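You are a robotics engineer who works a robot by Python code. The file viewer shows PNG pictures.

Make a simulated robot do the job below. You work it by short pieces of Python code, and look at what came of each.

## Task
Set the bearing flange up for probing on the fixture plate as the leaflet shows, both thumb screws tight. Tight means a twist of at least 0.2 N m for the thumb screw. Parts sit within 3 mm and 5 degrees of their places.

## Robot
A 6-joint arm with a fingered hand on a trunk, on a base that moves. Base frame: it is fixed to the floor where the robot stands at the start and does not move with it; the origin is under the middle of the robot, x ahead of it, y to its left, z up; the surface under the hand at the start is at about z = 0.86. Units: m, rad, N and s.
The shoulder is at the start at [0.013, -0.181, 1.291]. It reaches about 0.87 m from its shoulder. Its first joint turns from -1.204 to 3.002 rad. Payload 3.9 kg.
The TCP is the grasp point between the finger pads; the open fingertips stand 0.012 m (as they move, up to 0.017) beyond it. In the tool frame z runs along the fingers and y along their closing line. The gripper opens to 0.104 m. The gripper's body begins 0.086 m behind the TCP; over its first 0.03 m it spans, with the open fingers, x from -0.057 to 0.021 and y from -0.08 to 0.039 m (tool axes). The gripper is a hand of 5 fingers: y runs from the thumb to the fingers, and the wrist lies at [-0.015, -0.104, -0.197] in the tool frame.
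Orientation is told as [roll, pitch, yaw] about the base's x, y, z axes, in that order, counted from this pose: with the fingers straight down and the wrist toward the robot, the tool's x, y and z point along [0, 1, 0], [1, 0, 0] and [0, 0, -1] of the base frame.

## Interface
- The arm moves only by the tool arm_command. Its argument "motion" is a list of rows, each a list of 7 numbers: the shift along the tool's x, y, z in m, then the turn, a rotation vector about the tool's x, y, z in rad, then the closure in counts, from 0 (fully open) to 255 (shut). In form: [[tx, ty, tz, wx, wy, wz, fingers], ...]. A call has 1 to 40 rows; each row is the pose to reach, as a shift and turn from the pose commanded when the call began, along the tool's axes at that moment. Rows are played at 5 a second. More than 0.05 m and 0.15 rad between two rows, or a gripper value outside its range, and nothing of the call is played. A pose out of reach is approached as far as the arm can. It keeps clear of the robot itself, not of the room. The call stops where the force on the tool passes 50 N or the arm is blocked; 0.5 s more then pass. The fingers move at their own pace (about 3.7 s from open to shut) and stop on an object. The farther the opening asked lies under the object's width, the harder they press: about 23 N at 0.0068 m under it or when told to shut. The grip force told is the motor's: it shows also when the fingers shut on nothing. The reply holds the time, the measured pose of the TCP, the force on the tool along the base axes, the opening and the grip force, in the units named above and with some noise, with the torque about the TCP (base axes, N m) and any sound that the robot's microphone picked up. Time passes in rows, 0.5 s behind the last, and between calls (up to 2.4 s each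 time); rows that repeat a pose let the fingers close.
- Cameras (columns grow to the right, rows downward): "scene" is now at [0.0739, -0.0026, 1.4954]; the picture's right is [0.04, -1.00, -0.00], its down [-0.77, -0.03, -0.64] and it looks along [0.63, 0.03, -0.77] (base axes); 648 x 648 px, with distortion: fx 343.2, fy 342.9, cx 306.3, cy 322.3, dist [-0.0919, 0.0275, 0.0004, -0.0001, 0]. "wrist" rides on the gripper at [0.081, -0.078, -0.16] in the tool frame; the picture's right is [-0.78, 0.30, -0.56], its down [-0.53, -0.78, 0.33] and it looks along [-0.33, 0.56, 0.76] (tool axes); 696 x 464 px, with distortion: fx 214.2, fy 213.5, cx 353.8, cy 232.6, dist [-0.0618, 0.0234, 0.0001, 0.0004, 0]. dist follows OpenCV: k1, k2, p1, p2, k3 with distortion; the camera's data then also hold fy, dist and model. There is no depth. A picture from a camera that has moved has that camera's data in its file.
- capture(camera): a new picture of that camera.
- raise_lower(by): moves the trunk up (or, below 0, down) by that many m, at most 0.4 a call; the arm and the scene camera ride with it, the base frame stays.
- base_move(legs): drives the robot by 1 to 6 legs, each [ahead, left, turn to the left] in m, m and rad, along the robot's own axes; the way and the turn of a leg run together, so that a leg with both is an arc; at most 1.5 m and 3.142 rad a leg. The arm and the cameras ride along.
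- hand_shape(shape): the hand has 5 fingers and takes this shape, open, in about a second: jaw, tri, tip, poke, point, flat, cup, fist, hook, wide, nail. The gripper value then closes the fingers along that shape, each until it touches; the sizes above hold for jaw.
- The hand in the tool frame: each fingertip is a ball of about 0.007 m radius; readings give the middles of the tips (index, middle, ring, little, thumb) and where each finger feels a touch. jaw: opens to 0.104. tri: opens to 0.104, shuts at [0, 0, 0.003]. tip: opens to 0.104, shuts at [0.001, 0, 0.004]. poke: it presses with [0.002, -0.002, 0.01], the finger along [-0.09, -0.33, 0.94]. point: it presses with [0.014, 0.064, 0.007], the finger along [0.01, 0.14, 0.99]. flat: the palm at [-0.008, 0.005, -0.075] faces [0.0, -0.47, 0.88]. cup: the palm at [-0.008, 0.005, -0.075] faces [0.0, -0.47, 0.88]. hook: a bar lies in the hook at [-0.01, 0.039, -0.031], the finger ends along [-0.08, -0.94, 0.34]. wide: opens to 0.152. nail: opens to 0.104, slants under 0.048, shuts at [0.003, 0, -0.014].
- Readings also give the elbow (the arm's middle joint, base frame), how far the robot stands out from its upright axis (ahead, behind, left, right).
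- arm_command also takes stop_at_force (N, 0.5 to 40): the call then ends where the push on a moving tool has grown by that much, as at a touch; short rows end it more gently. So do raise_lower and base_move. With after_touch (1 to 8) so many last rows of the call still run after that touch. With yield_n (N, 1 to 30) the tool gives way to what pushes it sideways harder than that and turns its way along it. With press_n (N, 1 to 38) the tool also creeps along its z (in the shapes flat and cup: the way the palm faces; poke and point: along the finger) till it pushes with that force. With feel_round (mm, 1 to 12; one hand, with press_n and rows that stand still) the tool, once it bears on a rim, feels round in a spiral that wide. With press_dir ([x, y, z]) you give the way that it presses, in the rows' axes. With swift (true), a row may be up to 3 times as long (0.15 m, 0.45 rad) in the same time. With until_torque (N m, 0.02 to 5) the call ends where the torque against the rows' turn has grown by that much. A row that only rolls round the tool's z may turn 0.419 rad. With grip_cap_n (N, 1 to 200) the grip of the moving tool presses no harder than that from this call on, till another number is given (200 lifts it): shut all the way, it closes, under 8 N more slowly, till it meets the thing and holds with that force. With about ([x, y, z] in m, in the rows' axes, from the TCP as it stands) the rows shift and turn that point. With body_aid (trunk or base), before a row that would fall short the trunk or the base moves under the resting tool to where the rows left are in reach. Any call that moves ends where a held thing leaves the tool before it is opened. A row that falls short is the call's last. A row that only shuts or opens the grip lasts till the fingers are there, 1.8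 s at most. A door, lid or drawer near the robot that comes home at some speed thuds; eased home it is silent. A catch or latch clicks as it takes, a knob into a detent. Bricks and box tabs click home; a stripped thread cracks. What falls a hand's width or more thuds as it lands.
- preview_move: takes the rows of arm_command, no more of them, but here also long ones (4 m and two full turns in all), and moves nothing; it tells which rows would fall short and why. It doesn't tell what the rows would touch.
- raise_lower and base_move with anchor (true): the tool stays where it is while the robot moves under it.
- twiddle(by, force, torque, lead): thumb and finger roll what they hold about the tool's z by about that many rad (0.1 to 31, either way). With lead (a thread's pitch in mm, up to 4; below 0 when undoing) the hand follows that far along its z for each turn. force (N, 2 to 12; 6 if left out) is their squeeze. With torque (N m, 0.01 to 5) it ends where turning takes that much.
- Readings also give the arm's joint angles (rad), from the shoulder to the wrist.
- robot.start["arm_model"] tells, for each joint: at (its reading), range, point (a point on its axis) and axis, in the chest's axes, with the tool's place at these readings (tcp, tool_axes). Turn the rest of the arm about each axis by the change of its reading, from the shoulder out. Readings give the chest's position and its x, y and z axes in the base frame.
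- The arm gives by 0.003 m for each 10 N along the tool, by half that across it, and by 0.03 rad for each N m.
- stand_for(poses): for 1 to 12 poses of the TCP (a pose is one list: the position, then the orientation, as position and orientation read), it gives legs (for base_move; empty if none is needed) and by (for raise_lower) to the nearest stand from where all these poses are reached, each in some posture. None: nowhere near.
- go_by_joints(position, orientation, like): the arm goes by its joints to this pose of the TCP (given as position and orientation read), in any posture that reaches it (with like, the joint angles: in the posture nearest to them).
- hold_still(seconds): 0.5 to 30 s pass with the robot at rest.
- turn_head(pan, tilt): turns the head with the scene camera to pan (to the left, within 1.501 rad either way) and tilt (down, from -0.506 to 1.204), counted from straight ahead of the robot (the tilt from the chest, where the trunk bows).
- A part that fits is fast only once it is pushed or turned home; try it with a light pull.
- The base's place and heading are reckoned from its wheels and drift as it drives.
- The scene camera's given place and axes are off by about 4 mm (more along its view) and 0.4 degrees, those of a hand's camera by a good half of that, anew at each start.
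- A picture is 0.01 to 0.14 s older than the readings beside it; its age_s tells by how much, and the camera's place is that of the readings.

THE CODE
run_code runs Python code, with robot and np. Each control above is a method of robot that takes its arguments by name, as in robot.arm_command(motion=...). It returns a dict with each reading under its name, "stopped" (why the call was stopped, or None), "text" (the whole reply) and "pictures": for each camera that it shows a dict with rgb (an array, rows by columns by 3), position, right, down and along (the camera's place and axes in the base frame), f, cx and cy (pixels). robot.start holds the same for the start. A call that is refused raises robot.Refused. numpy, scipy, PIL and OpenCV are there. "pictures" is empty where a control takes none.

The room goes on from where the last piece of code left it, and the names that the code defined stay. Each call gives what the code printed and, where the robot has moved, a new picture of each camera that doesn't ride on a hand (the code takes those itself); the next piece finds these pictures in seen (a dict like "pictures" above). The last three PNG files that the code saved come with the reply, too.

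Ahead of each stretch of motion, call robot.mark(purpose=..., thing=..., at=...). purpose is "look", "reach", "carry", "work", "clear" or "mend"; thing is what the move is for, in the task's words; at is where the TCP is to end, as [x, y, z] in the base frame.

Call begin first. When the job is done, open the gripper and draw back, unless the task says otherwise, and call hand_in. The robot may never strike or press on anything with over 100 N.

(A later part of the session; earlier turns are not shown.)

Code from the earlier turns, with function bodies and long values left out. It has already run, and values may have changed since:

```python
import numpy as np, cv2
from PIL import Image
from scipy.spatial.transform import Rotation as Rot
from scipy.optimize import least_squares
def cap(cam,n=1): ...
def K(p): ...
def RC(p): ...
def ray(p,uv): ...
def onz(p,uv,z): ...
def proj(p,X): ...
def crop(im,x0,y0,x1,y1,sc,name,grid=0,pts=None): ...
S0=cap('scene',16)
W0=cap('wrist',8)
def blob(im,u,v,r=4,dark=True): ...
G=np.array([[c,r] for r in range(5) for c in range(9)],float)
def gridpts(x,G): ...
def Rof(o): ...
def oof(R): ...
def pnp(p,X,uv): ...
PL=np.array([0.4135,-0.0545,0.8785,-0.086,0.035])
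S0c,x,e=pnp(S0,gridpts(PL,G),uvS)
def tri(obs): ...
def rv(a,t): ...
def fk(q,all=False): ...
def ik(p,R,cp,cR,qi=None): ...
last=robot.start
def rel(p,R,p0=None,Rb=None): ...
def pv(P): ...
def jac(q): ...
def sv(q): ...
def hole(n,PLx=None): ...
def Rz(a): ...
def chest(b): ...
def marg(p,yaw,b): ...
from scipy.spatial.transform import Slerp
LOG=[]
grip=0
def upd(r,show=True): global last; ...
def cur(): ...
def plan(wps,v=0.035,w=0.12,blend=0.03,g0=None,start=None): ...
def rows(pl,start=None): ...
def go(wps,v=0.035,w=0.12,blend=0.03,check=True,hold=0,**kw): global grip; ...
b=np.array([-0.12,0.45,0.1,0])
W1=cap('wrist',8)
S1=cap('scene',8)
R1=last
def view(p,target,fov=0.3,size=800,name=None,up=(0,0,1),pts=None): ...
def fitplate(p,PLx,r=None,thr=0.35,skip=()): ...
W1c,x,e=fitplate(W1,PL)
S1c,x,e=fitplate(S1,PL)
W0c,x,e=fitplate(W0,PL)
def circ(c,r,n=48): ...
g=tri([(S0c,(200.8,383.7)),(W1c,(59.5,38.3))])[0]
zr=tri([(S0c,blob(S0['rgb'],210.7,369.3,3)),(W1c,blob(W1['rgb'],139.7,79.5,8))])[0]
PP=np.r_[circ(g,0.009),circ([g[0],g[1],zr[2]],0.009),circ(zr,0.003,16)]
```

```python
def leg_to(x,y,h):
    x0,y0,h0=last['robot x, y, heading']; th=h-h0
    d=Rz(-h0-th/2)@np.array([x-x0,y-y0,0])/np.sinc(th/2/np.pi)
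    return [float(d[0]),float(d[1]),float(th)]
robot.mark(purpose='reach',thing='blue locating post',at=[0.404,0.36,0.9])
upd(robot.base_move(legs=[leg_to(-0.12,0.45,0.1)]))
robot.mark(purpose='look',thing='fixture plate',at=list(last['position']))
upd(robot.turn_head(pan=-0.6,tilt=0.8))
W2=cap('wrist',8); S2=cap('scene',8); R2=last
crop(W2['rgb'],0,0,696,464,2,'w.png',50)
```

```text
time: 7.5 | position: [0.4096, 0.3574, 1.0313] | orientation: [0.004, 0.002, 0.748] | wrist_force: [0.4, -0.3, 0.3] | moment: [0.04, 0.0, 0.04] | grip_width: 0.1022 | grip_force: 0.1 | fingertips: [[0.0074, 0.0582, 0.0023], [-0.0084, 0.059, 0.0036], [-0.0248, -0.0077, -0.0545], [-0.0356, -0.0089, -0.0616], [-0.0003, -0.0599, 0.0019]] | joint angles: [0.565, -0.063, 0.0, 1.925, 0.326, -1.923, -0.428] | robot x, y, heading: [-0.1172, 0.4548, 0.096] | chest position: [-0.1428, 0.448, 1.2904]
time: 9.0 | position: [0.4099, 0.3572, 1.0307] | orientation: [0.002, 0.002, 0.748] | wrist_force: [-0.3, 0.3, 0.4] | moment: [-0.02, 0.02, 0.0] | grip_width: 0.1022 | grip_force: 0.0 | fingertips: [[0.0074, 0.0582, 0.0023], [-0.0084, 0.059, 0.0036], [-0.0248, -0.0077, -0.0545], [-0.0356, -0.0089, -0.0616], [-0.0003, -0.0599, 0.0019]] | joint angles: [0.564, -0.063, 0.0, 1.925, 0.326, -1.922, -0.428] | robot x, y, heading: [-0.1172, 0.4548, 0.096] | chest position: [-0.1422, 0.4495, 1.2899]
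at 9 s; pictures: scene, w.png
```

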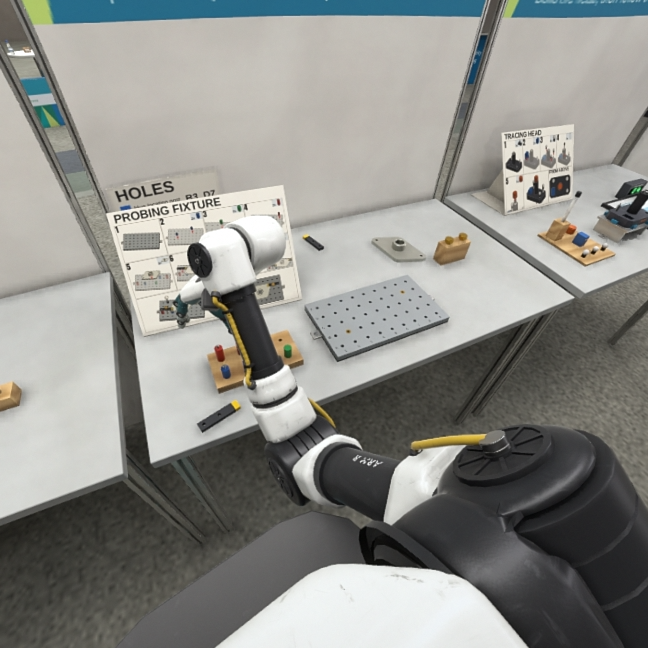

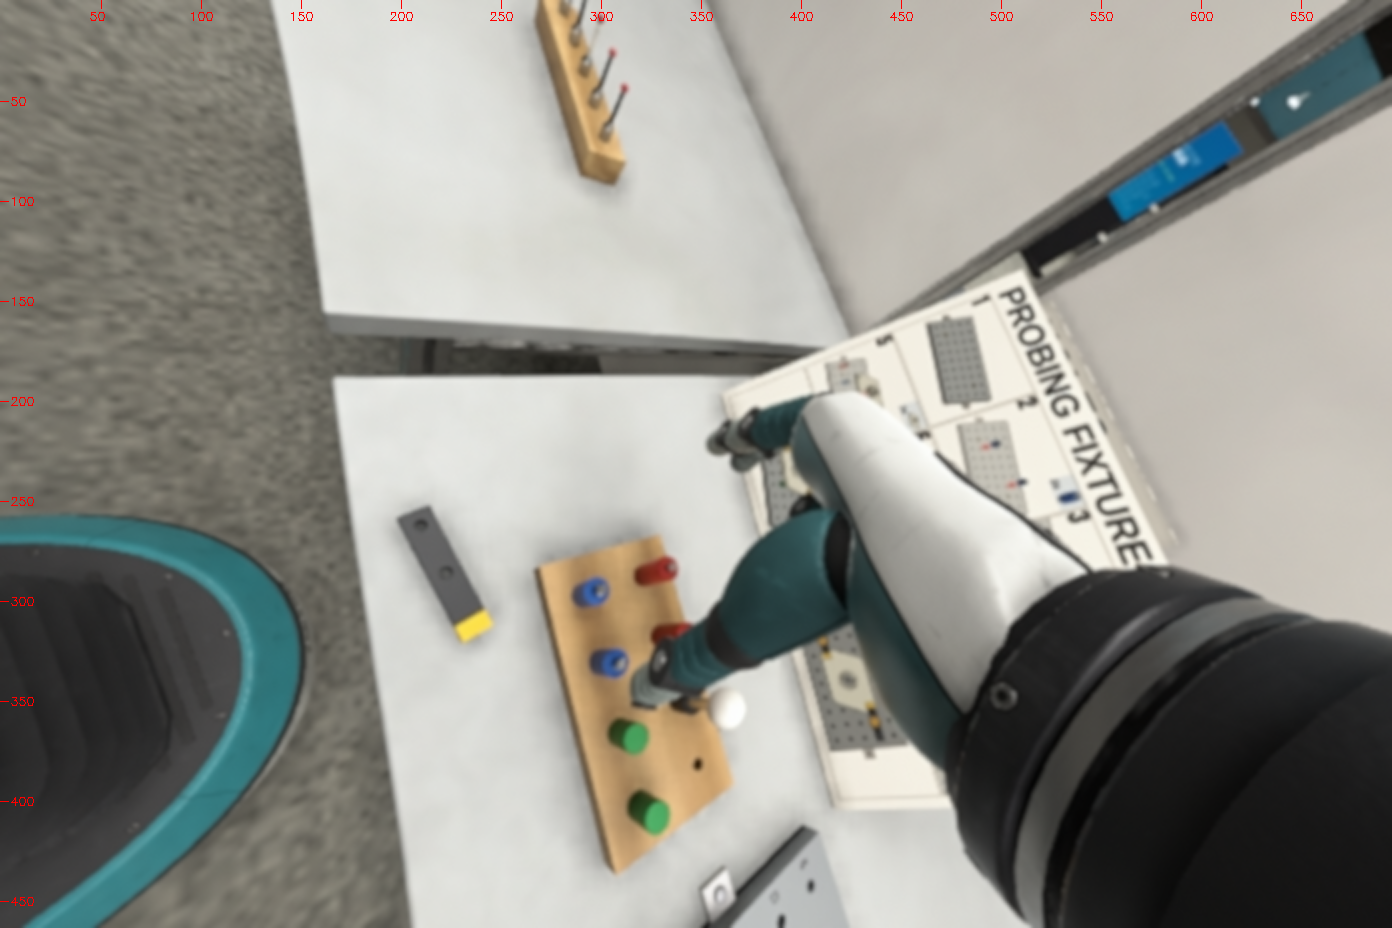

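```python
from scipy.ndimage import map_coordinates, gaussian_filter1d
from scipy.spatial import ConvexHull
def cylpts(c,ax,r,h,n=72):
    ax=np.array(ax,float);ax/=np.linalg.norm(ax); u=np.cross(ax,[1,0,0]);u/=np.linalg.norm(u); v=np.cross(ax,u)
    a=np.arange(n)*2*np.pi/n; ring=np.array(c)+r*(np.cos(a)[:,None]*u+np.sin(a)[:,None]*v)
    return np.r_[ring,ring+h*ax]
def outline(uv,step=1.0):
    H=uv[ConvexHull(uv).vertices]; H=np.r_[H,H[:1]]; d=np.diff(H,axis=0); L=np.linalg.norm(d,axis=1); s=np.r_[0,np.cumsum(L)]
    t=np.arange(0.3,s[-1],step); i=np.searchsorted(s,t)-1
    P=H[i]+d[i]*((t-s[i])/L[i])[:,None]; N=np.c_[d[i,1],-d[i,0]]/L[i][:,None]
    return P,N
def edges(im,P,N,rng):
    t=np.arange(-rng-2.5,rng+2.51,0.25); Q=P[:,None]+N[:,None]*t[None,:,None]
    V=np.stack([map_coordinates(im[...,k],[Q[...,1],Q[...,0]],order=1,mode='nearest') for k in range(3)],-1)
    g=np.linalg.norm(gaussian_filter1d(V,2.5,axis=1,order=1),axis=2)*4
    gg=g*np.exp(-0.5*(t/(rng*1.2))**2); gg[:,np.abs(t)>rng]=0; i=gg.argmax(1); k=np.arange(len(P))
    for _ in range(4):
        i=np.clip(i+np.where(g[k,i+1]>g[k,i],1,np.where(g[k,i-1]>g[k,i],-1,0)),8,len(t)-9)
    a,b,c=g[k,i-1],g[k,i],g[k,i+1]; off=np.clip(0.5*(a-c)/(a-2*b+c-1e-9),-1,1)
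    return t[i]+0.25*off,b,V[k,i-8],V[k,i+8]
COL=dict(blue=lambda c:(c[:,2]>1.35*c[:,0]+3)&(c[:,2]>1.2*c[:,1]),green=lambda c:(c[:,1]>1.25*c[:,0])&(c[:,1]>1.25*c[:,2]),
 red=lambda c:(c[:,0]>1.8*c[:,1])&(c[:,0]>1.8*c[:,2]),black=lambda c:c.max(1)<95,any=None)
def fitshape(obs,model,x0,col='any',rngs=(5,3,2,1.5),prior=None,mask=None,gmin=6):
    """model(x)-> list of 3D convex point sets"""
    x=np.array(x0,float)
    for rng in rngs:
        D=[]
        for p in obs:
            UV=[proj(p,X) for X in model(x)]
            for j,uv in enumerate(UV):
                P,N=outline(uv); t,g,ci,co=edges(p['rgb'],P,N,rng); ok=g>gmin
                cj=col[j] if isinstance(col,(list,tuple)) else col
                if cj is None: continue
                f=COL[cj]
                if f is not None: ok&=f(ci)&~f(co)
                for jj,u2 in enumerate(UV):
                    if jj!=j:
                        eq=ConvexHull(u2).equations; ok&=(P@eq[:,:2].T+eq[:,2]).max(1)>1.0
                if mask is not None: ok&=mask(p,P)
                D.append((p,j,(P+N*t[:,None])[ok],N[ok]))
        def f(x):
            M=model(x); r=[(proj(p,M[j])@N.T).max(0)-(E*N).sum(1) for p,j,E,N in D if len(E)]
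            if prior is not None: r.append((x-np.array(x0))/np.array(prior))
            return np.concatenate(r)
        r=least_squares(f,x,loss='cauchy',f_scale=0.4,x_scale=1e-3); x=r.x
    return x,np.median(np.abs(r.fun)),D
ZR=0.8783; UP=[0,0,1]
POST={'b1':('blue',.028,[.403,.359]),'b2':('blue',.028,[.3995,.311]),'g1':('green',.028,[.3955,.263]),'g2':('green',.028,[.3915,.2156]),'r1':('red',.04,[.453,.355]),'r2':('red',.04,[.4495,.307]),'ball':('black',.018,[.4455,.26])}
for k,(c,h,xy) in POST.items():
    x,e,D=fitshape([S0c,S1c],lambda x:[cylpts([x[0],x[1],ZR],UP,x[2],x[3])],xy+[.009,h],c,rngs=(3,2,1.5)); print(k,x,round(e,2))
pp=[]
for k,(c,h,xy) in POST.items():
    try:
        x,e,D=fitshape([W2],lambda x:[cylpts([x[0],x[1],ZR],UP,.009,h)],xy,c,rngs=(8,5,3,2,1.5)); print(k,x,round(e,2)); pp+=list(outline(proj(W2,cylpts([x[0],x[1],ZR],UP,.009,h)))[0])
    except Exception as ex: print(k,ex)
print(onz(W2,blob(W2['rgb'],348.5,382,6),ZR))
crop(W2['rgb'],255,260,390,445,6,'w.png',10,pp)
S2c,x,e=fitplate(S2,PL); print(len(S2c['G']),x,e)
```

```text
b1 [0.4042 0.3597 0.0085 0.0282] 0.07
b2 [0.4    0.3119 0.0085 0.0274] 0.06
g1 [0.3961 0.2643 0.0086 0.0269] 0.08
g2 [0.3919 0.2164 0.0086 0.027 ] 0.07
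r1 [0.4539 0.3553 0.0085 0.0396] 0.07
r2 [0.4497 0.3074 0.0084 0.0403] 0.07
ball [0.4457 0.2599 0.0085 0.0204] 0.06
b1 [0.404  0.3513] 0.2
b2 [0.3994 0.3039] 0.43
g1 [0.3957 0.2563] 0.11
g2 [0.3914 0.2088] 0.17
r1 [0.4551 0.3472] 0.39
r2 [0.4504 0.2984] 0.05
ball [0.4469 0.2514] 0.08
[0.4416 0.2037 0.8783]
44 [-0.0042  0.0084 -0.0001 -0.0062  0.0037 -0.0015] 0.06860986443569676
at 9 s; pictures: w.png
```

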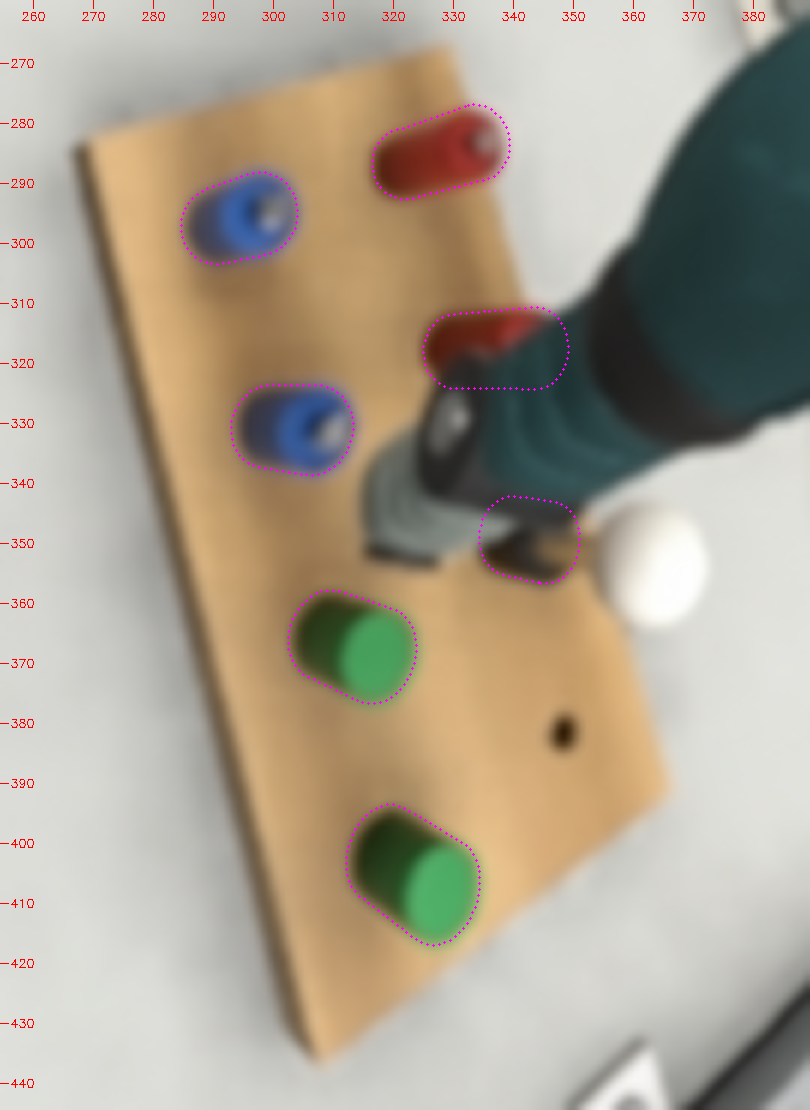

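```python
robot.mark(purpose='reach',thing='blue locating post',at=[0.404,0.352,0.899])
go([([0.404,0.3525,0.935],0.75,150)],v=0.014)
W3=cap('wrist',6); S3=cap('scene',6); R3=last
RP=0.0085
x,e,D=fitshape([W3],lambda x:[cylpts([x[0],x[1],ZR],UP,x[2],x[3])],[.404,.3517,RP,.028],'blue',rngs=(6,4,3,2,1.5)); print(x,e)
def sph(c,r):
    g=np.random.RandomState(0).randn(600,3); return np.array(c)+r*g/np.linalg.norm(g,axis=1)[:,None]
def tips(r=None):
    r=last if r is None else r
    return np.array(r['position'])+np.array(r['fingertips'])@Rof(r['orientation']).T
def ov(p,shapes): return np.concatenate([outline(proj(p,X))[0] for X in shapes])
T=tips()
sh=[cylpts([x[0],x[1],ZR],UP,x[2],x[3])]+[sph(T[i],.007) for i in (0,1,4)]
crop(W3['rgb'],290,220,420,350,8,'w.png',10,ov(W3,sh))
u,v=proj(S3,last['position'])[0].astype(int)
crop(S3['rgb'],u-35,v-35,u+35,v+35,12,'s.png',10,ov(S3,sh))
```

```text
time: 11.2 | position: [0.4033, 0.3529, 0.9354] | orientation: [0.002, 0.002, 0.748] | wrist_force: [0.5, -0.1, -0.8] | moment: [0.0, 0.01, 0.01] | grip_width: 0.0424 | grip_force: 0.1 | fingertips: [[0.0094, 0.0271, 0.0043], [-0.0084, 0.0282, 0.0046], [-0.0253, -0.0075, -0.0556], [-0.0371, -0.0095, -0.0627], [-0.0006, -0.0291, 0.003]] | joint angles: [0.386, -0.047, 0.0, 1.848, 0.326, -1.681, -0.517] | joints allow a turn about the tool's z of: [0.349, -0.873] | robot x, y, heading: [-0.1172, 0.4548, 0.096] | chest position: [-0.1425, 0.4494, 1.2899]
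[ 0.4205  0.3491  0.0099 -0.0034] 0.10555689321301998
at 11 s; pictures: scene, w.png, s.png
```

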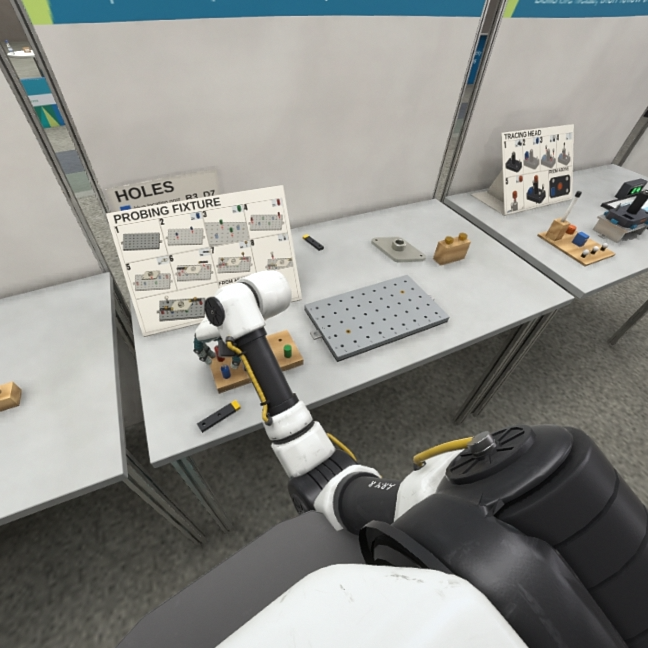

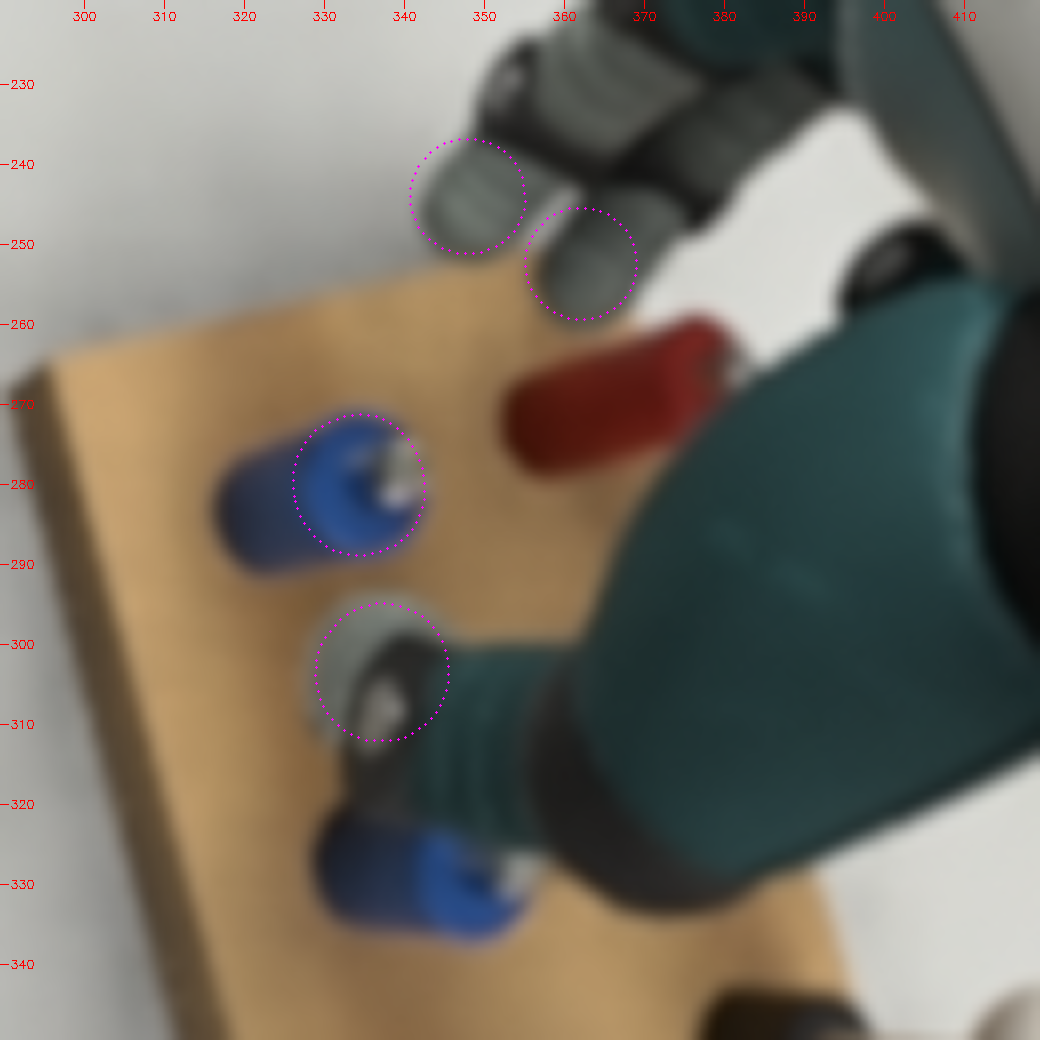

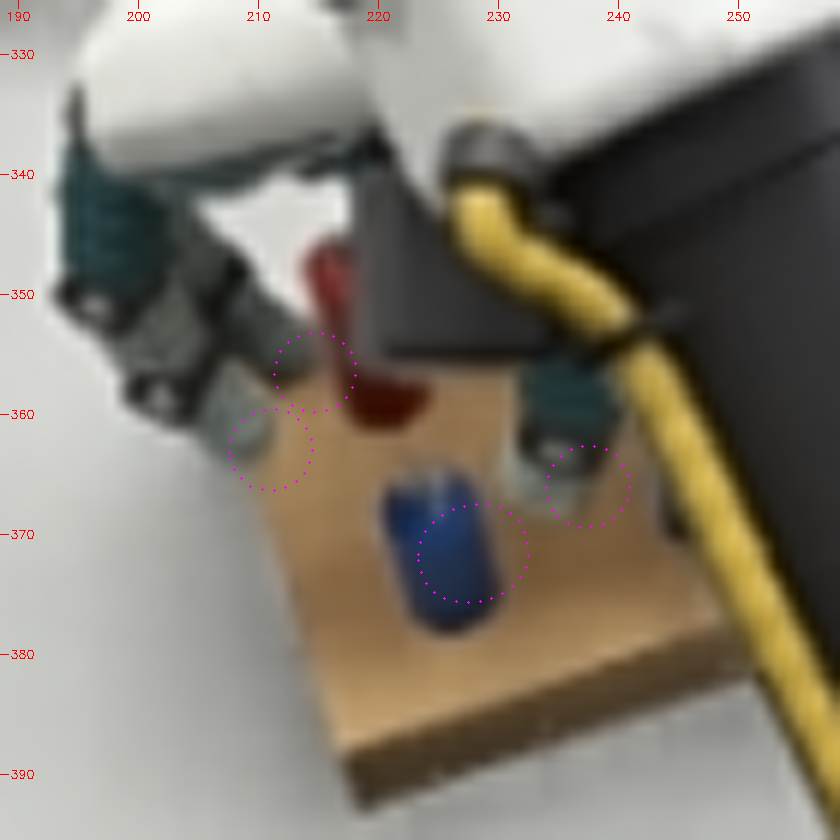

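```python
COL['blue']=lambda c:(c[:,2]>1.0*c[:,0])&(c[:,2]>1.08*c[:,1])
x,e,D=fitshape([W3],lambda x:[cylpts([x[0],x[1],ZR],UP,x[2],x[3])],[.404,.3517,RP,.028],'any',rngs=(3,2,1.5),prior=[.01,.01,.001,.002]); print(x,e)
x,e,D=fitshape([W3],lambda x:[cylpts([x[0],x[1],ZR],UP,RP,.028)],[.404,.3517],'any',rngs=(3,2,1.5)); print(x,e)
sh=[cylpts([x[0],x[1],ZR],UP,RP,.028)]
x,e,D=fitshape([W2],lambda x:[cylpts([x[0],x[1],ZR],UP,RP,.028)],[.404,.3517],'any',rngs=(3,2,1.5)); print(x,e)
x,e,D=fitshape([W2,W3],lambda x:[cylpts([x[0],x[1],x[2]],UP,RP,.028)],[.404,.3517,ZR],'any',rngs=(3,2,1.5)); print(x,e)
x,e,D=fitshape([W2,W3],lambda x:[cylpts([x[0],x[1],x[2]],UP,x[3],x[4])],[.3914,.2088,ZR,RP,.028],'any',rngs=(3,2,1.5)); print(x,e)
sh+=[cylpts(x[:3],UP,x[3],x[4])]
crop(W3['rgb'],270,220,460,464,5,'w.png',10,ov(W3,sh))
```

```text
[0.4045 0.3504 0.0084 0.0285] 0.12408068446899279
[0.4046 0.3504] 0.130395753400677
[0.4047 0.3511] 0.14380551445799483
[0.4046 0.3506 0.8782] 0.219019659130538
[0.391  0.2086 0.8806 0.0085 0.0269] 0.09673366464568289
at 11 s; pictures: w.png
```

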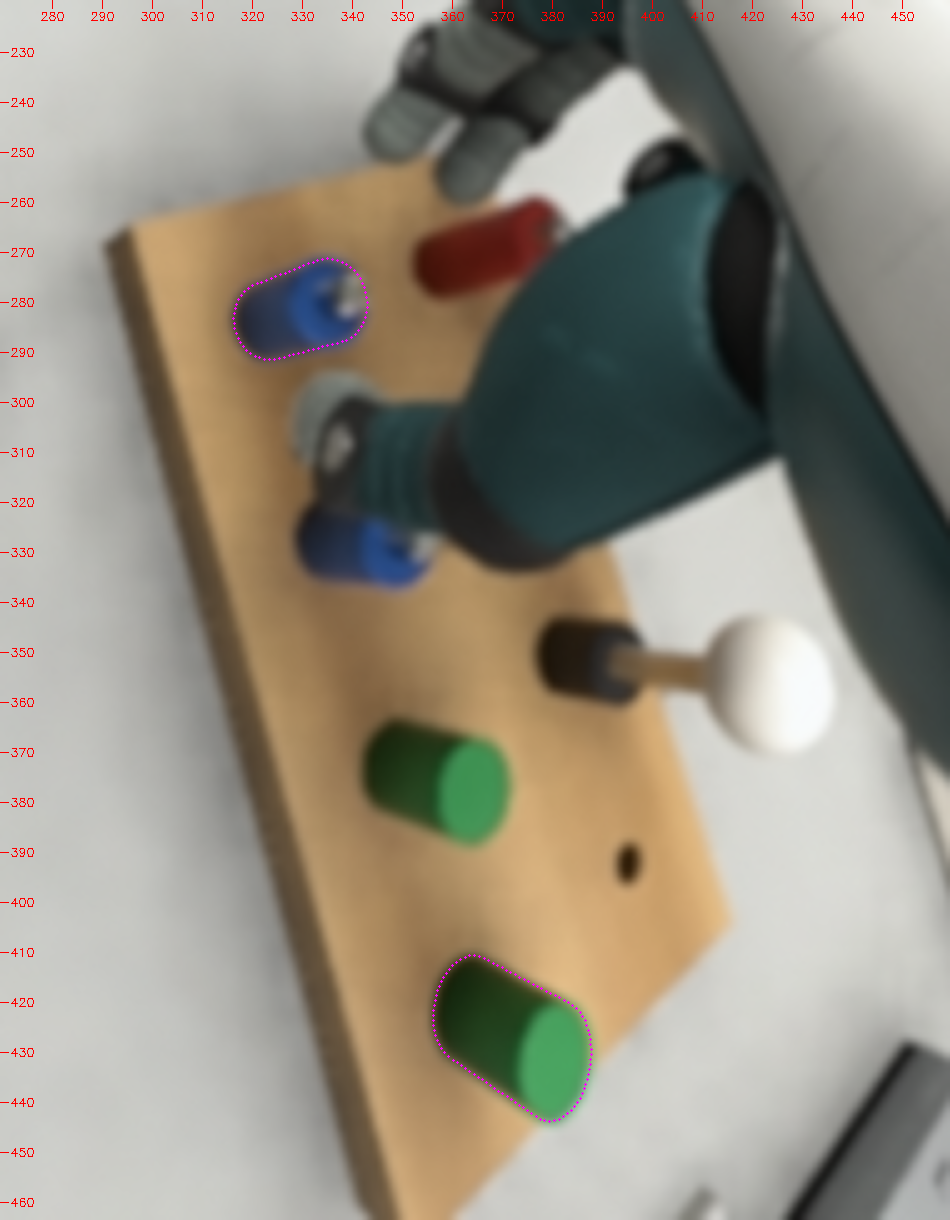

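```python
def grasp(p,yaw,gpre,capn=15,v=0.012,nclose=2,**kw):
    global grip
    rw=rows(plan([(p,yaw,gpre)],v)); rw+=[rw[-1][:6]+[255]]*nclose
    r=robot.arm_command(motion=rw,grip_cap_n=capn,**kw); grip=255; return upd(r)
def look(n=6,box=(290,220,420,350),sh=None,sc=7):
    W=cap('wrist',n); S=cap('scene',n); W['r']=S['r']=last
    crop(W['rgb'],*box,sc,'w.png',10,ov(W,sh) if sh else None)
    u,v=proj(S,last['position'])[0].astype(int)
    crop(S['rgb'],max(u-35,0),max(v-35,0),u+35,v+35,9,'s.png',10)
    return W,S
grasp([0.4041,0.3503,0.899],0.75,165)
W4,S4=look(sh=[cylpts([.4045,.3505,ZR],UP,RP,.028)])
```

```text
time: 14.7 | position: [0.4056, 0.3494, 0.9] | orientation: [0.002, 0.002, 0.748] | wrist_force: [1.3, 1.4, 0.0] | mean force: [0.6, 1.0, 0.18] | moment: [0.02, -0.02, 0.02] | grip_width: 0.0095 | grip_force: 10.8 | fingertips: [[0.0093, 0.0126, 0.0036], [-0.0091, 0.0102, 0.0042], [-0.0249, -0.007, -0.0624], [-0.0357, -0.0081, -0.0678], [0.0, -0.0133, 0.0035]] | touch: [[0.0065, 0.0088, 0.0049], [-0.0044, 0.0082, 0.0048], -, -, [0.0012, -0.0082, 0.0032]] | joint angles: [0.34, -0.03, 0.0, 1.784, 0.34, -1.576, -0.55] | joints allow a turn about the tool's z of: [0.349, -1.047] | robot x, y, heading: [-0.1172, 0.4548, 0.096] | chest position: [-0.1424, 0.4496, 1.2899]
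at 15 s; pictures: scene, w.png, s.png
```

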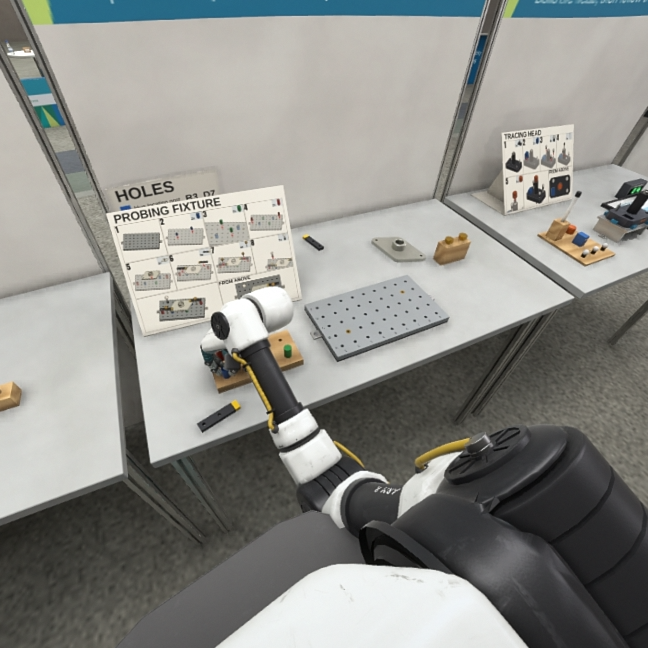

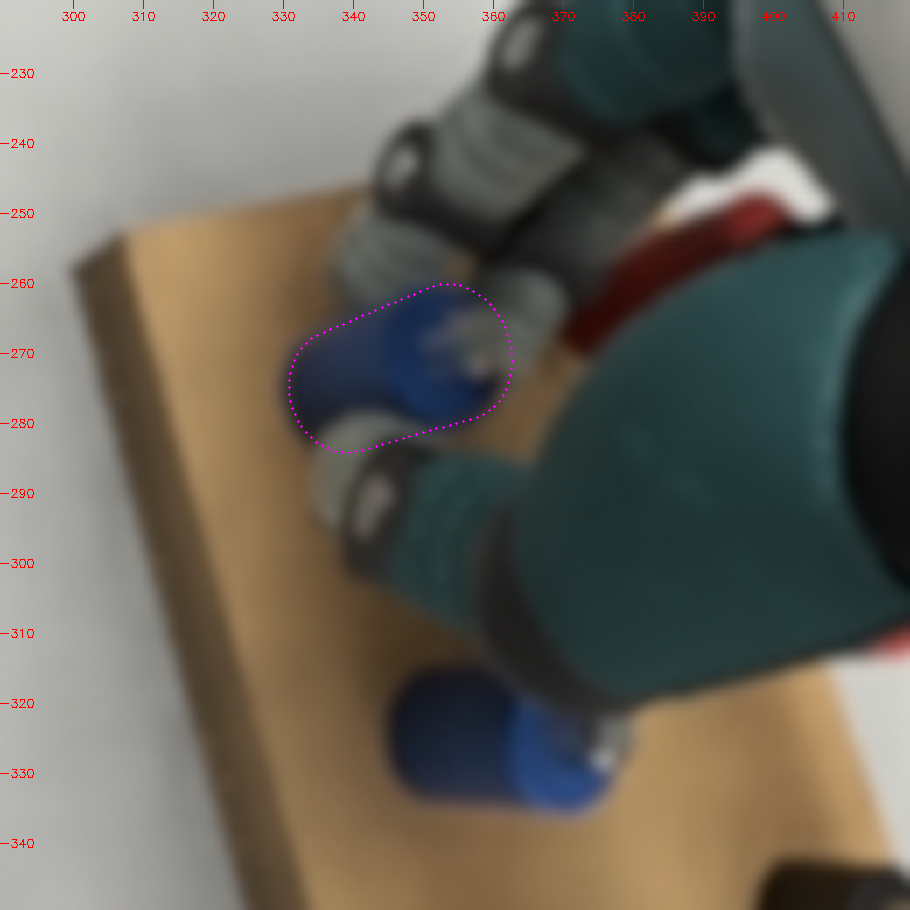

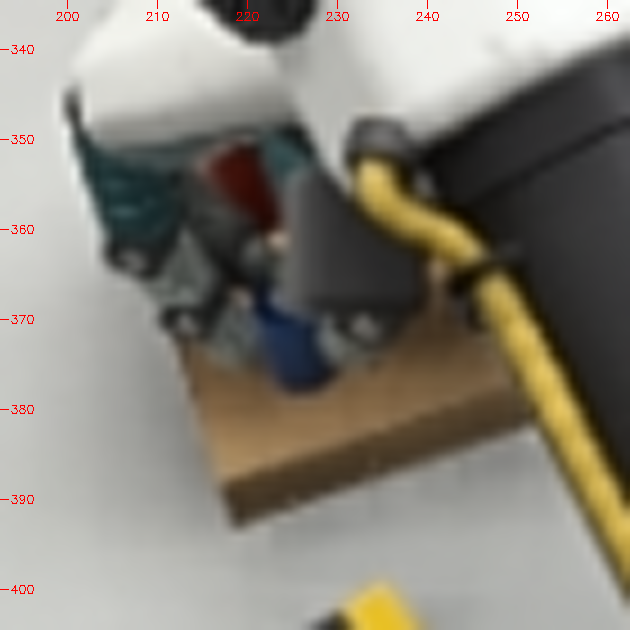

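```python
d=ray(S0c,(181.3,350.2))[0]; t=(0.4457-S0c['position'][0])/d[0]; print('ball',S0c['position']+t*d)
OFF=np.array([0.0,-0.008,0])
h=hole('B3')+OFF
robot.mark(purpose='carry',thing='blue locating post',at=[h[0],h[1],0.9])
p,R=cur()
r=go([(p+[0,0,0.022],R,255)],v=0.006,stop_at_force=15)
if r['stopped'] is None:
    p,R=cur()
    go([([p[0],p[1],0.975],R,255),([h[0],h[1],0.975],0.4,255),([h[0],h[1],0.93],0.4,255)])
W5,S5=look(box=(270,200,420,350),sc=6)
```

```text
ball [0.4457 0.2595 0.9403]
time: 16.4 | position: [0.4036, 0.3495, 0.9224] | orientation: [0.002, 0.002, 0.748] | wrist_force: [-0.6, 0.2, -0.5] | moment: [-0.03, -0.02, -0.01] | grip_width: 0.0094 | grip_force: 10.8 | fingertips: [[0.0089, 0.0117, 0.0046], [-0.0082, 0.0086, 0.0034], [-0.0256, -0.0038, -0.0655], [-0.0373, -0.0048, -0.071], [-0.0006, -0.0133, 0.0023]] | touch: [[0.0072, 0.0074, 0.0054], [-0.0051, 0.0079, 0.0044], -, -, [0.0011, -0.0076, 0.0029]] | joint angles: [0.367, -0.035, 0.0, 1.822, 0.335, -1.639, -0.529] | joints allow a turn about the tool's z of: [0.349, -0.873] | robot x, y, heading: [-0.1172, 0.4548, 0.096] | chest position: [-0.1425, 0.4494, 1.2899]
time: 19.7 | position: [0.3857, 0.0093, 0.9304] | orientation: [-0.003, -0.002, 0.402] | wrist_force: [-0.8, 0.6, 0.4] | moment: [0.0, 0.01, 0.01] | grip_width: 0.0073 | grip_force: 12.6 | fingertips: [[0.0089, 0.0117, 0.0046], [-0.0082, 0.0086, 0.0034], [-0.0256, -0.0038, -0.0655], [-0.0373, -0.0048, -0.071], [-0.0002, -0.013, 0.0032]] | touch: [[0.0071, 0.0081, 0.0048], [-0.0039, 0.006, 0.0047], -, -, [0.0003, -0.0079, 0.0032]] | joint angles: [0.056, 1.051, 0.0, 1.655, 1.208, -1.025, -0.267] | joints allow a turn about the tool's z of: [2.443, -1.396] | robot x, y, heading: [-0.1172, 0.4548, 0.096] | chest position: [-0.143, 0.4461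, 1.2921]
at 20 s; pictures: scene, w.png, s.png
```

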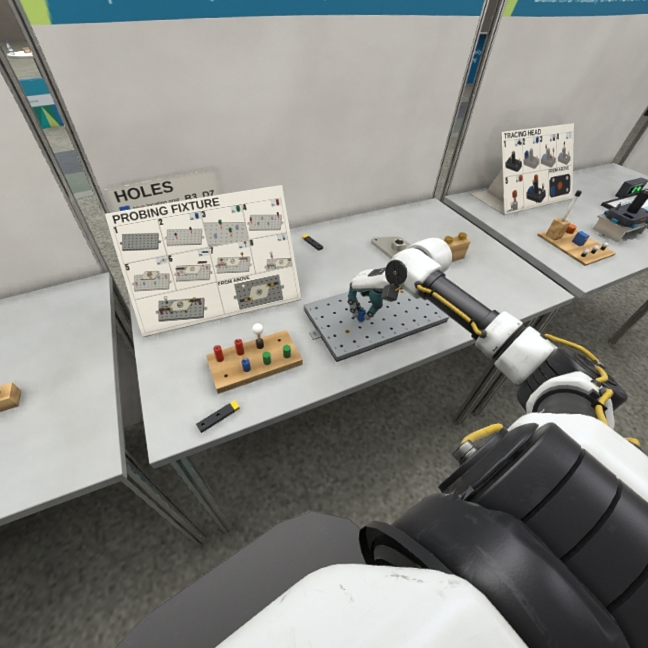

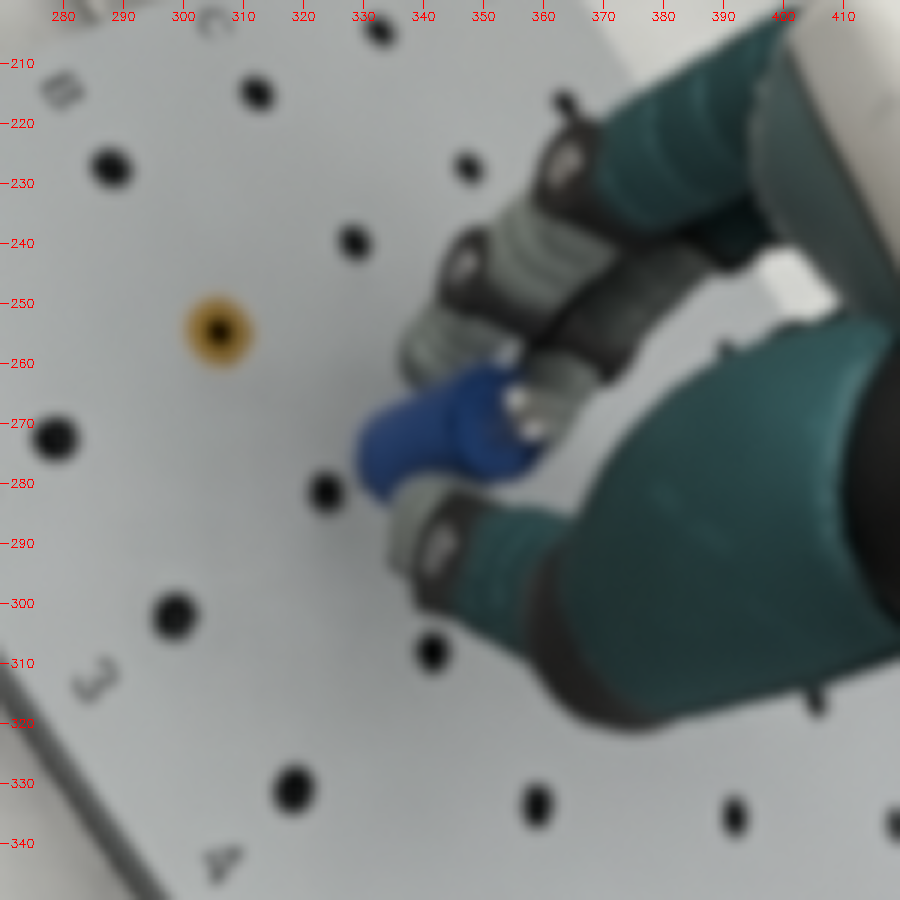

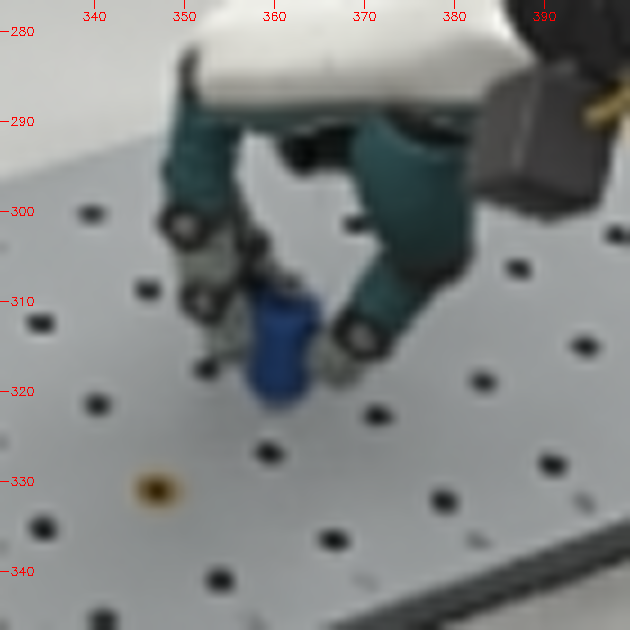

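```python
def adj(p,x):
    q=dict(p); R=Rot.from_rotvec(x[3:]).as_matrix()@RC(p)
    q['position']=p['position']+x[:3]; q['right'],q['down'],q['along']=R.T; return q
CORR={'W':np.r_[-OFF,0,0,0],'S':np.array([-0.0042,0.0084,-0.0001,-0.0062,0.0037,-0.0015])}
def holes_in(p,skip=()):
    X=gridpts(PL,G); uv=proj(p,X); h,w=p['rgb'].shape[:2]; out=[];Gs=[]; g=p['rgb'][...,0]
    for gg,Xi,u in zip(G,X,uv):
        nm='ABCDE'[int(gg[1])]+str(int(gg[0])+1)
        if nm in skip: continue
        c=(Xi-p['position'])@RC(p)
        if c[2]<0.03 or np.hypot(*c[:2])/c[2]>2: continue
        ring=proj(p,circ(Xi,0.004,16))-u; rr=int(np.abs(ring).max()*1.2+2.5)
        if not(rr+3<u[0]<w-rr-3 and rr+3<u[1]<h-rr-3): continue
        try:
            with np.errstate(all='ignore'): v=blob(g,*u,r=rr)
        except Exception: continue
        if not(np.isfinite(v).all() and np.linalg.norm(v-u)<rr+2): continue
        Q=v+ring*1.3+1.5*ring/np.linalg.norm(ring,axis=1)[:,None]
        o=map_coordinates(g,[Q[:,1],Q[:,0]],order=1,mode='nearest'); cv=map_coordinates(g,[[v[1]],[v[0]]],order=1)[0]
        if cv<0.55*o.min() and o.min()>0.75*np.median(o): out.append(v);Gs.append(gg)
    return np.array(Gs),np.array(out)
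def reg(p,k,skip=(),thr=0.35,sp=0.003,sr=0.004):
    x0=CORR[k].copy(); x=x0.copy()
    for it in range(2):
        Gs,uv=holes_in(adj(p,x),skip)
        while True:
            X=gridpts(PL,Gs)
            r=least_squares(lambda x:np.r_[(proj(adj(p,x),X)-uv).ravel()/0.08,(x-x0)[:3]/sp,(x-x0)[3:]/sr],x,loss='soft_l1',f_scale=2,x_scale=1e-3); x=r.x
            d=np.linalg.norm(proj(adj(p,x),X)-uv,axis=1)
            if d.max()<thr or len(d)<6: break
            m=np.arange(len(d))!=d.argmax(); Gs=Gs[m];uv=uv[m]
    print(' reg',k,len(d),x,round(float(np.sqrt(np.mean(d**2))),3))
    CORR[k]=x; q=adj(p,x); q['raw']=p; q['x']=x; q['uv']=uv; return q
def w2r(Wc,X):
    """plate-registered point -> robot's frame, through the wrist camera"""
    p=Wc['raw']; return p['position']+RC(p)@RC(Wc).T@(np.array(X)-Wc['position'])
def r2w(Wc,X):
    p=Wc['raw']; return Wc['position']+RC(Wc)@RC(p).T@(np.array(X)-p['position'])
def heldpost(W,S,col,hh,dz,target,skip=()):
    Wc=reg(W,'W',skip); Sc=reg(S,'S',skip)
    p,R=cur(); c0=r2w(Wc,p+R@[0.0015,0,dz])
    mod=lambda x:[cylpts(x[:3],[x[3],x[4],1],RP,hh)]
    x,e,D=fitshape([Wc,Sc],mod,list(c0)+[0,0],col,rngs=(3,2,1.5),prior=[.01,.01,.002,.2,.2])
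    print('post',x,'err',round(e,2),[len(d[2]) for d in D])
    tip=x[:3]-0.008*np.array([x[3],x[4],1]); t=hole(target)
    print('pin-hole mm',((tip-t)*1000).round(1),'in tool',(R.T@(w2r(Wc,x[:3])-p)*1000).round(1))
    sh=mod(x)+[circ(t,.0035)]
    a=crop(W['rgb'],305,240,385,320,8,'w.png',10,np.r_[ov(Wc,sh)])
    u,v=proj(Sc,x[:3])[0].astype(int)
    b=crop(S['rgb'],u-20,v-22,u+20,v+18,16,'w.png',10,ov(Sc,sh))
    Image.fromarray(np.hstack([a,b])).save('w.png')
    return x,w2r(Wc,t)-w2r(Wc,tip),Wc,Sc
x,dl,W5c,S5c=heldpost(W5,S5,'blue',.028,0.0217,'B3'); print(dl)
```

```text
reg W 26 [-0.0001  0.01   -0.0003 -0.0024 -0.0041  0.0004] 0.079
 reg S 24 [-0.0051  0.0077 -0.0008 -0.006   0.0025 -0.0005] 0.092
post [ 0.3849  0.0197  0.9068  0.0321 -0.0009] err 0.16 [54, 36]
pin-hole mm [-0.   1.4 20.3] in tool [ 1.3 -1.1 23.8]
[-0.0001 -0.0014 -0.0203]
at 20 s; pictures: w.png
```

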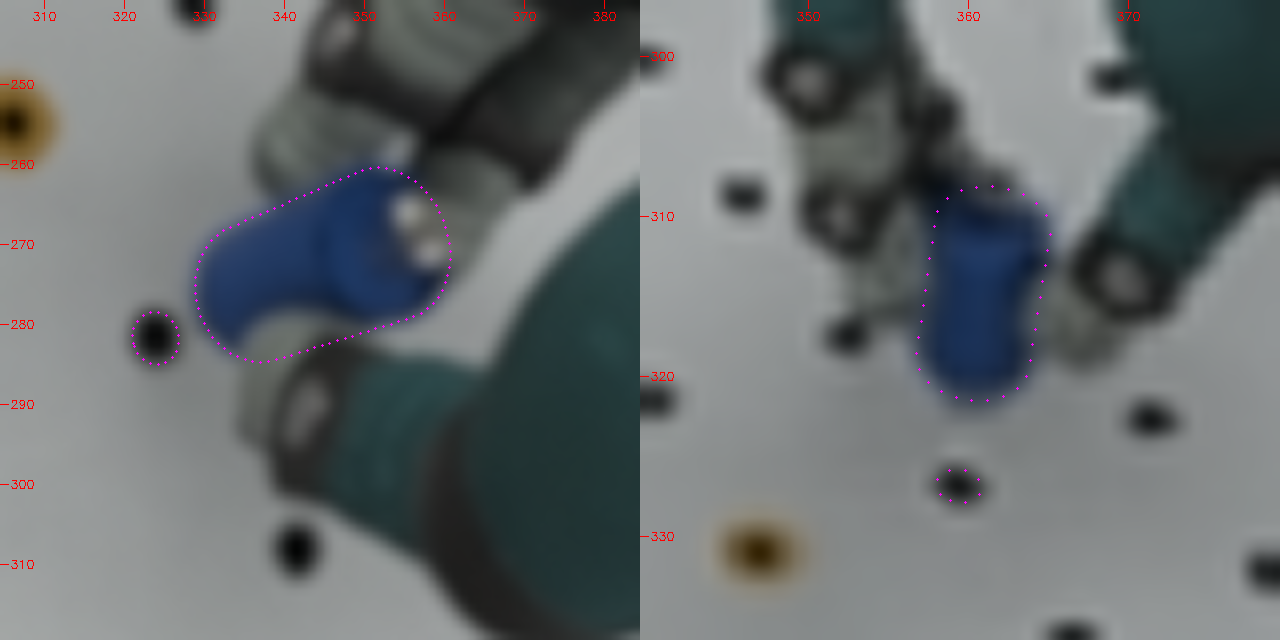

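```python
def heldpost(W,S,col,hh,dz,target,skip=()):
    Wc=reg(W,'W',skip); Sc=reg(S,'S',skip)
    p,R=tcpc(W); c0=r2w(Wc,p+R@[0.002,-0.001,dz])
    mod=lambda x:[cylpts(x[:3],[x[3],x[4],1],RP,hh)]
    x,e,D=fitshape([Wc,Sc],mod,list(c0)+[0,0],col,rngs=(3,2,1.5),prior=[.01,.01,.0005,.2,.2])
    print('post',x,'err',round(e,2),[len(d[2]) for d in D])
    tip=x[:3]-0.008*np.array([x[3],x[4],1]); t=hole(target)
    print('pin-hole mm',((tip-t)*1000).round(1)[:2],'foot over plate',round((x[2]-t[2])*1000,1),'in tool',(R.T@(w2r(Wc,x[:3])-p)*1000).round(1))
    sh=mod(x)+[circ(t,.0035)]
    a=crop(W['rgb'],305,240,385,320,6,'w.png',10,np.r_[ov(Wc,sh)])
    u,v=proj(Sc,x[:3])[0].astype(int)
    b=crop(S['rgb'],u-20,v-22,u+20,v+18,12,'w.png',10,ov(Sc,sh))
    Image.fromarray(np.hstack([a,b])).save('w.png')
    dl=t-tip; dl[2]=t[2]-x[2]
    return x,dl,Wc,Sc
ex=[(W0,robot.start),(W1,R1),(W2,R2),(W3,R3),(W4,W4['r']),(W5,W5['r'])]
cs=np.array([Rof(R['orientation']).T@(W['position']-R['position']) for W,R in ex]); print(cs)
CT=cs.mean(0); CR=Rot.from_matrix([Rof(R['orientation']).T@RC(W) for W,R in ex]).mean().as_matrix()
def tcpc(W):
    R=RC(W)@CR.T; return W['position']-R@CT,R
for W,R in ex: print(tcpc(W)[0],R['position'],oof(tcpc(W)[1]))
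def pics(n=6):
    W=cap('wrist',n); S=cap('scene',n); W['r']=S['r']=last; return W,S
x,dl,W5c,S5c=heldpost(W5,S5,'blue',.028,tcpc(W4)[0][2]-0.8786,'B3'); print(dl)
p,R=cur()
r=go([(p+[dl[0],dl[1],-0.010],R,255),(p+dl+[0,0,-0.002],R,255)],v=0.004,blend=0.003,stop_at_force=3)
W6,S6=pics(); x,dl,W6c,S6c=heldpost(W6,S6,'blue',.028,tcpc(W4)[0][2]-0.8786,'B3'); print(dl)
```

```text
[[ 0.0802 -0.0783 -0.1589]
 [ 0.0812 -0.0793 -0.1595]
 [ 0.0804 -0.0772 -0.1603]
 [ 0.0802 -0.0778 -0.1605]
 [ 0.0812 -0.0783 -0.1579]
 [ 0.0811 -0.079  -0.1588]]
[ 0.4485 -0.3912  1.0657] [0.4486, -0.3906, 1.0661] [0.0016 0.0003 0.0008]
[ 0.514  -0.1492  1.0323] [0.515, -0.1492, 1.0321] [0.002  0.0036 0.6479]
[0.4106 0.3575 1.0315] [0.4099, 0.3572, 1.0307] [0.0027 0.004  0.7471]
[0.4041 0.353  0.9366] [0.4033, 0.3529, 0.9354] [0.0018 0.0018 0.7486]
[0.4052 0.35   0.8985] [0.4056, 0.3494, 0.9] [0.0031 0.0011 0.7473]
[0.3851 0.0091 0.93  ] [0.3857, 0.0093, 0.9304] [-0.0042 -0.0027  0.4013]
 reg W 26 [-0.0001  0.01   -0.0003 -0.0024 -0.0043  0.0004] 0.079
 reg S 24 [-0.0054  0.0076 -0.001  -0.0059  0.0021 -0.0004] 0.092
post [ 0.3849  0.0197  0.9067  0.0315 -0.0015] err 0.16 [53, 36]
pin-hole mm [0.  1.4] foot over plate 28.2 in tool [ 1.3 -0.5 23.5]
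[-0.     -0.0014 -0.0282]
time: 22.3 | position: [0.3859, 0.0098, 0.9012] | orientation: [-0.005, -0.002, 0.402] | wrist_force: [-0.2, -0.6, 0.6] | moment: [-0.01, 0.03, -0.02] | grip_width: 0.0072 | grip_force: 12.3 | fingertips: [[0.0089, 0.0117, 0.0046], [-0.0099, 0.0084, 0.0042], [-0.0256, -0.0038, -0.0655], [-0.0373, -0.0048, -0.071], [-0.0001, -0.014, 0.0031]] | touch: [[0.0069, 0.0077, 0.0047], [-0.0046, 0.0053, 0.0046], -, -, [0.001, -0.0084, 0.0029]] | joint angles: [0.072, 0.97, 0.0, 1.595, 1.159, -1.023, -0.33] | joints allow a turn about the tool's z of: [3.142, -1.222] | robot x, y, heading: [-0.1172, 0.4548, 0.096] | chest position: [-0.1433, 0.4461, 1.2921]
 reg W 23 [-0.0018  0.01   -0.0002 -0.003  -0.0033  0.0001] 0.094
 reg S 16 [-0.0053  0.0082 -0.0001 -0.0057  0.0026 -0.001 ] 0.097
post [ 0.3852  0.0188  0.8783 -0.0098  0.0237] err 0.14 [52, 31]
pin-hole mm [0.6 0.3] foot over plate -0.2 in tool [ 1.  -0.4 22.2]
[-0.0006 -0.0003  0.0002]
at 22 s; pictures: scene, w.png
```

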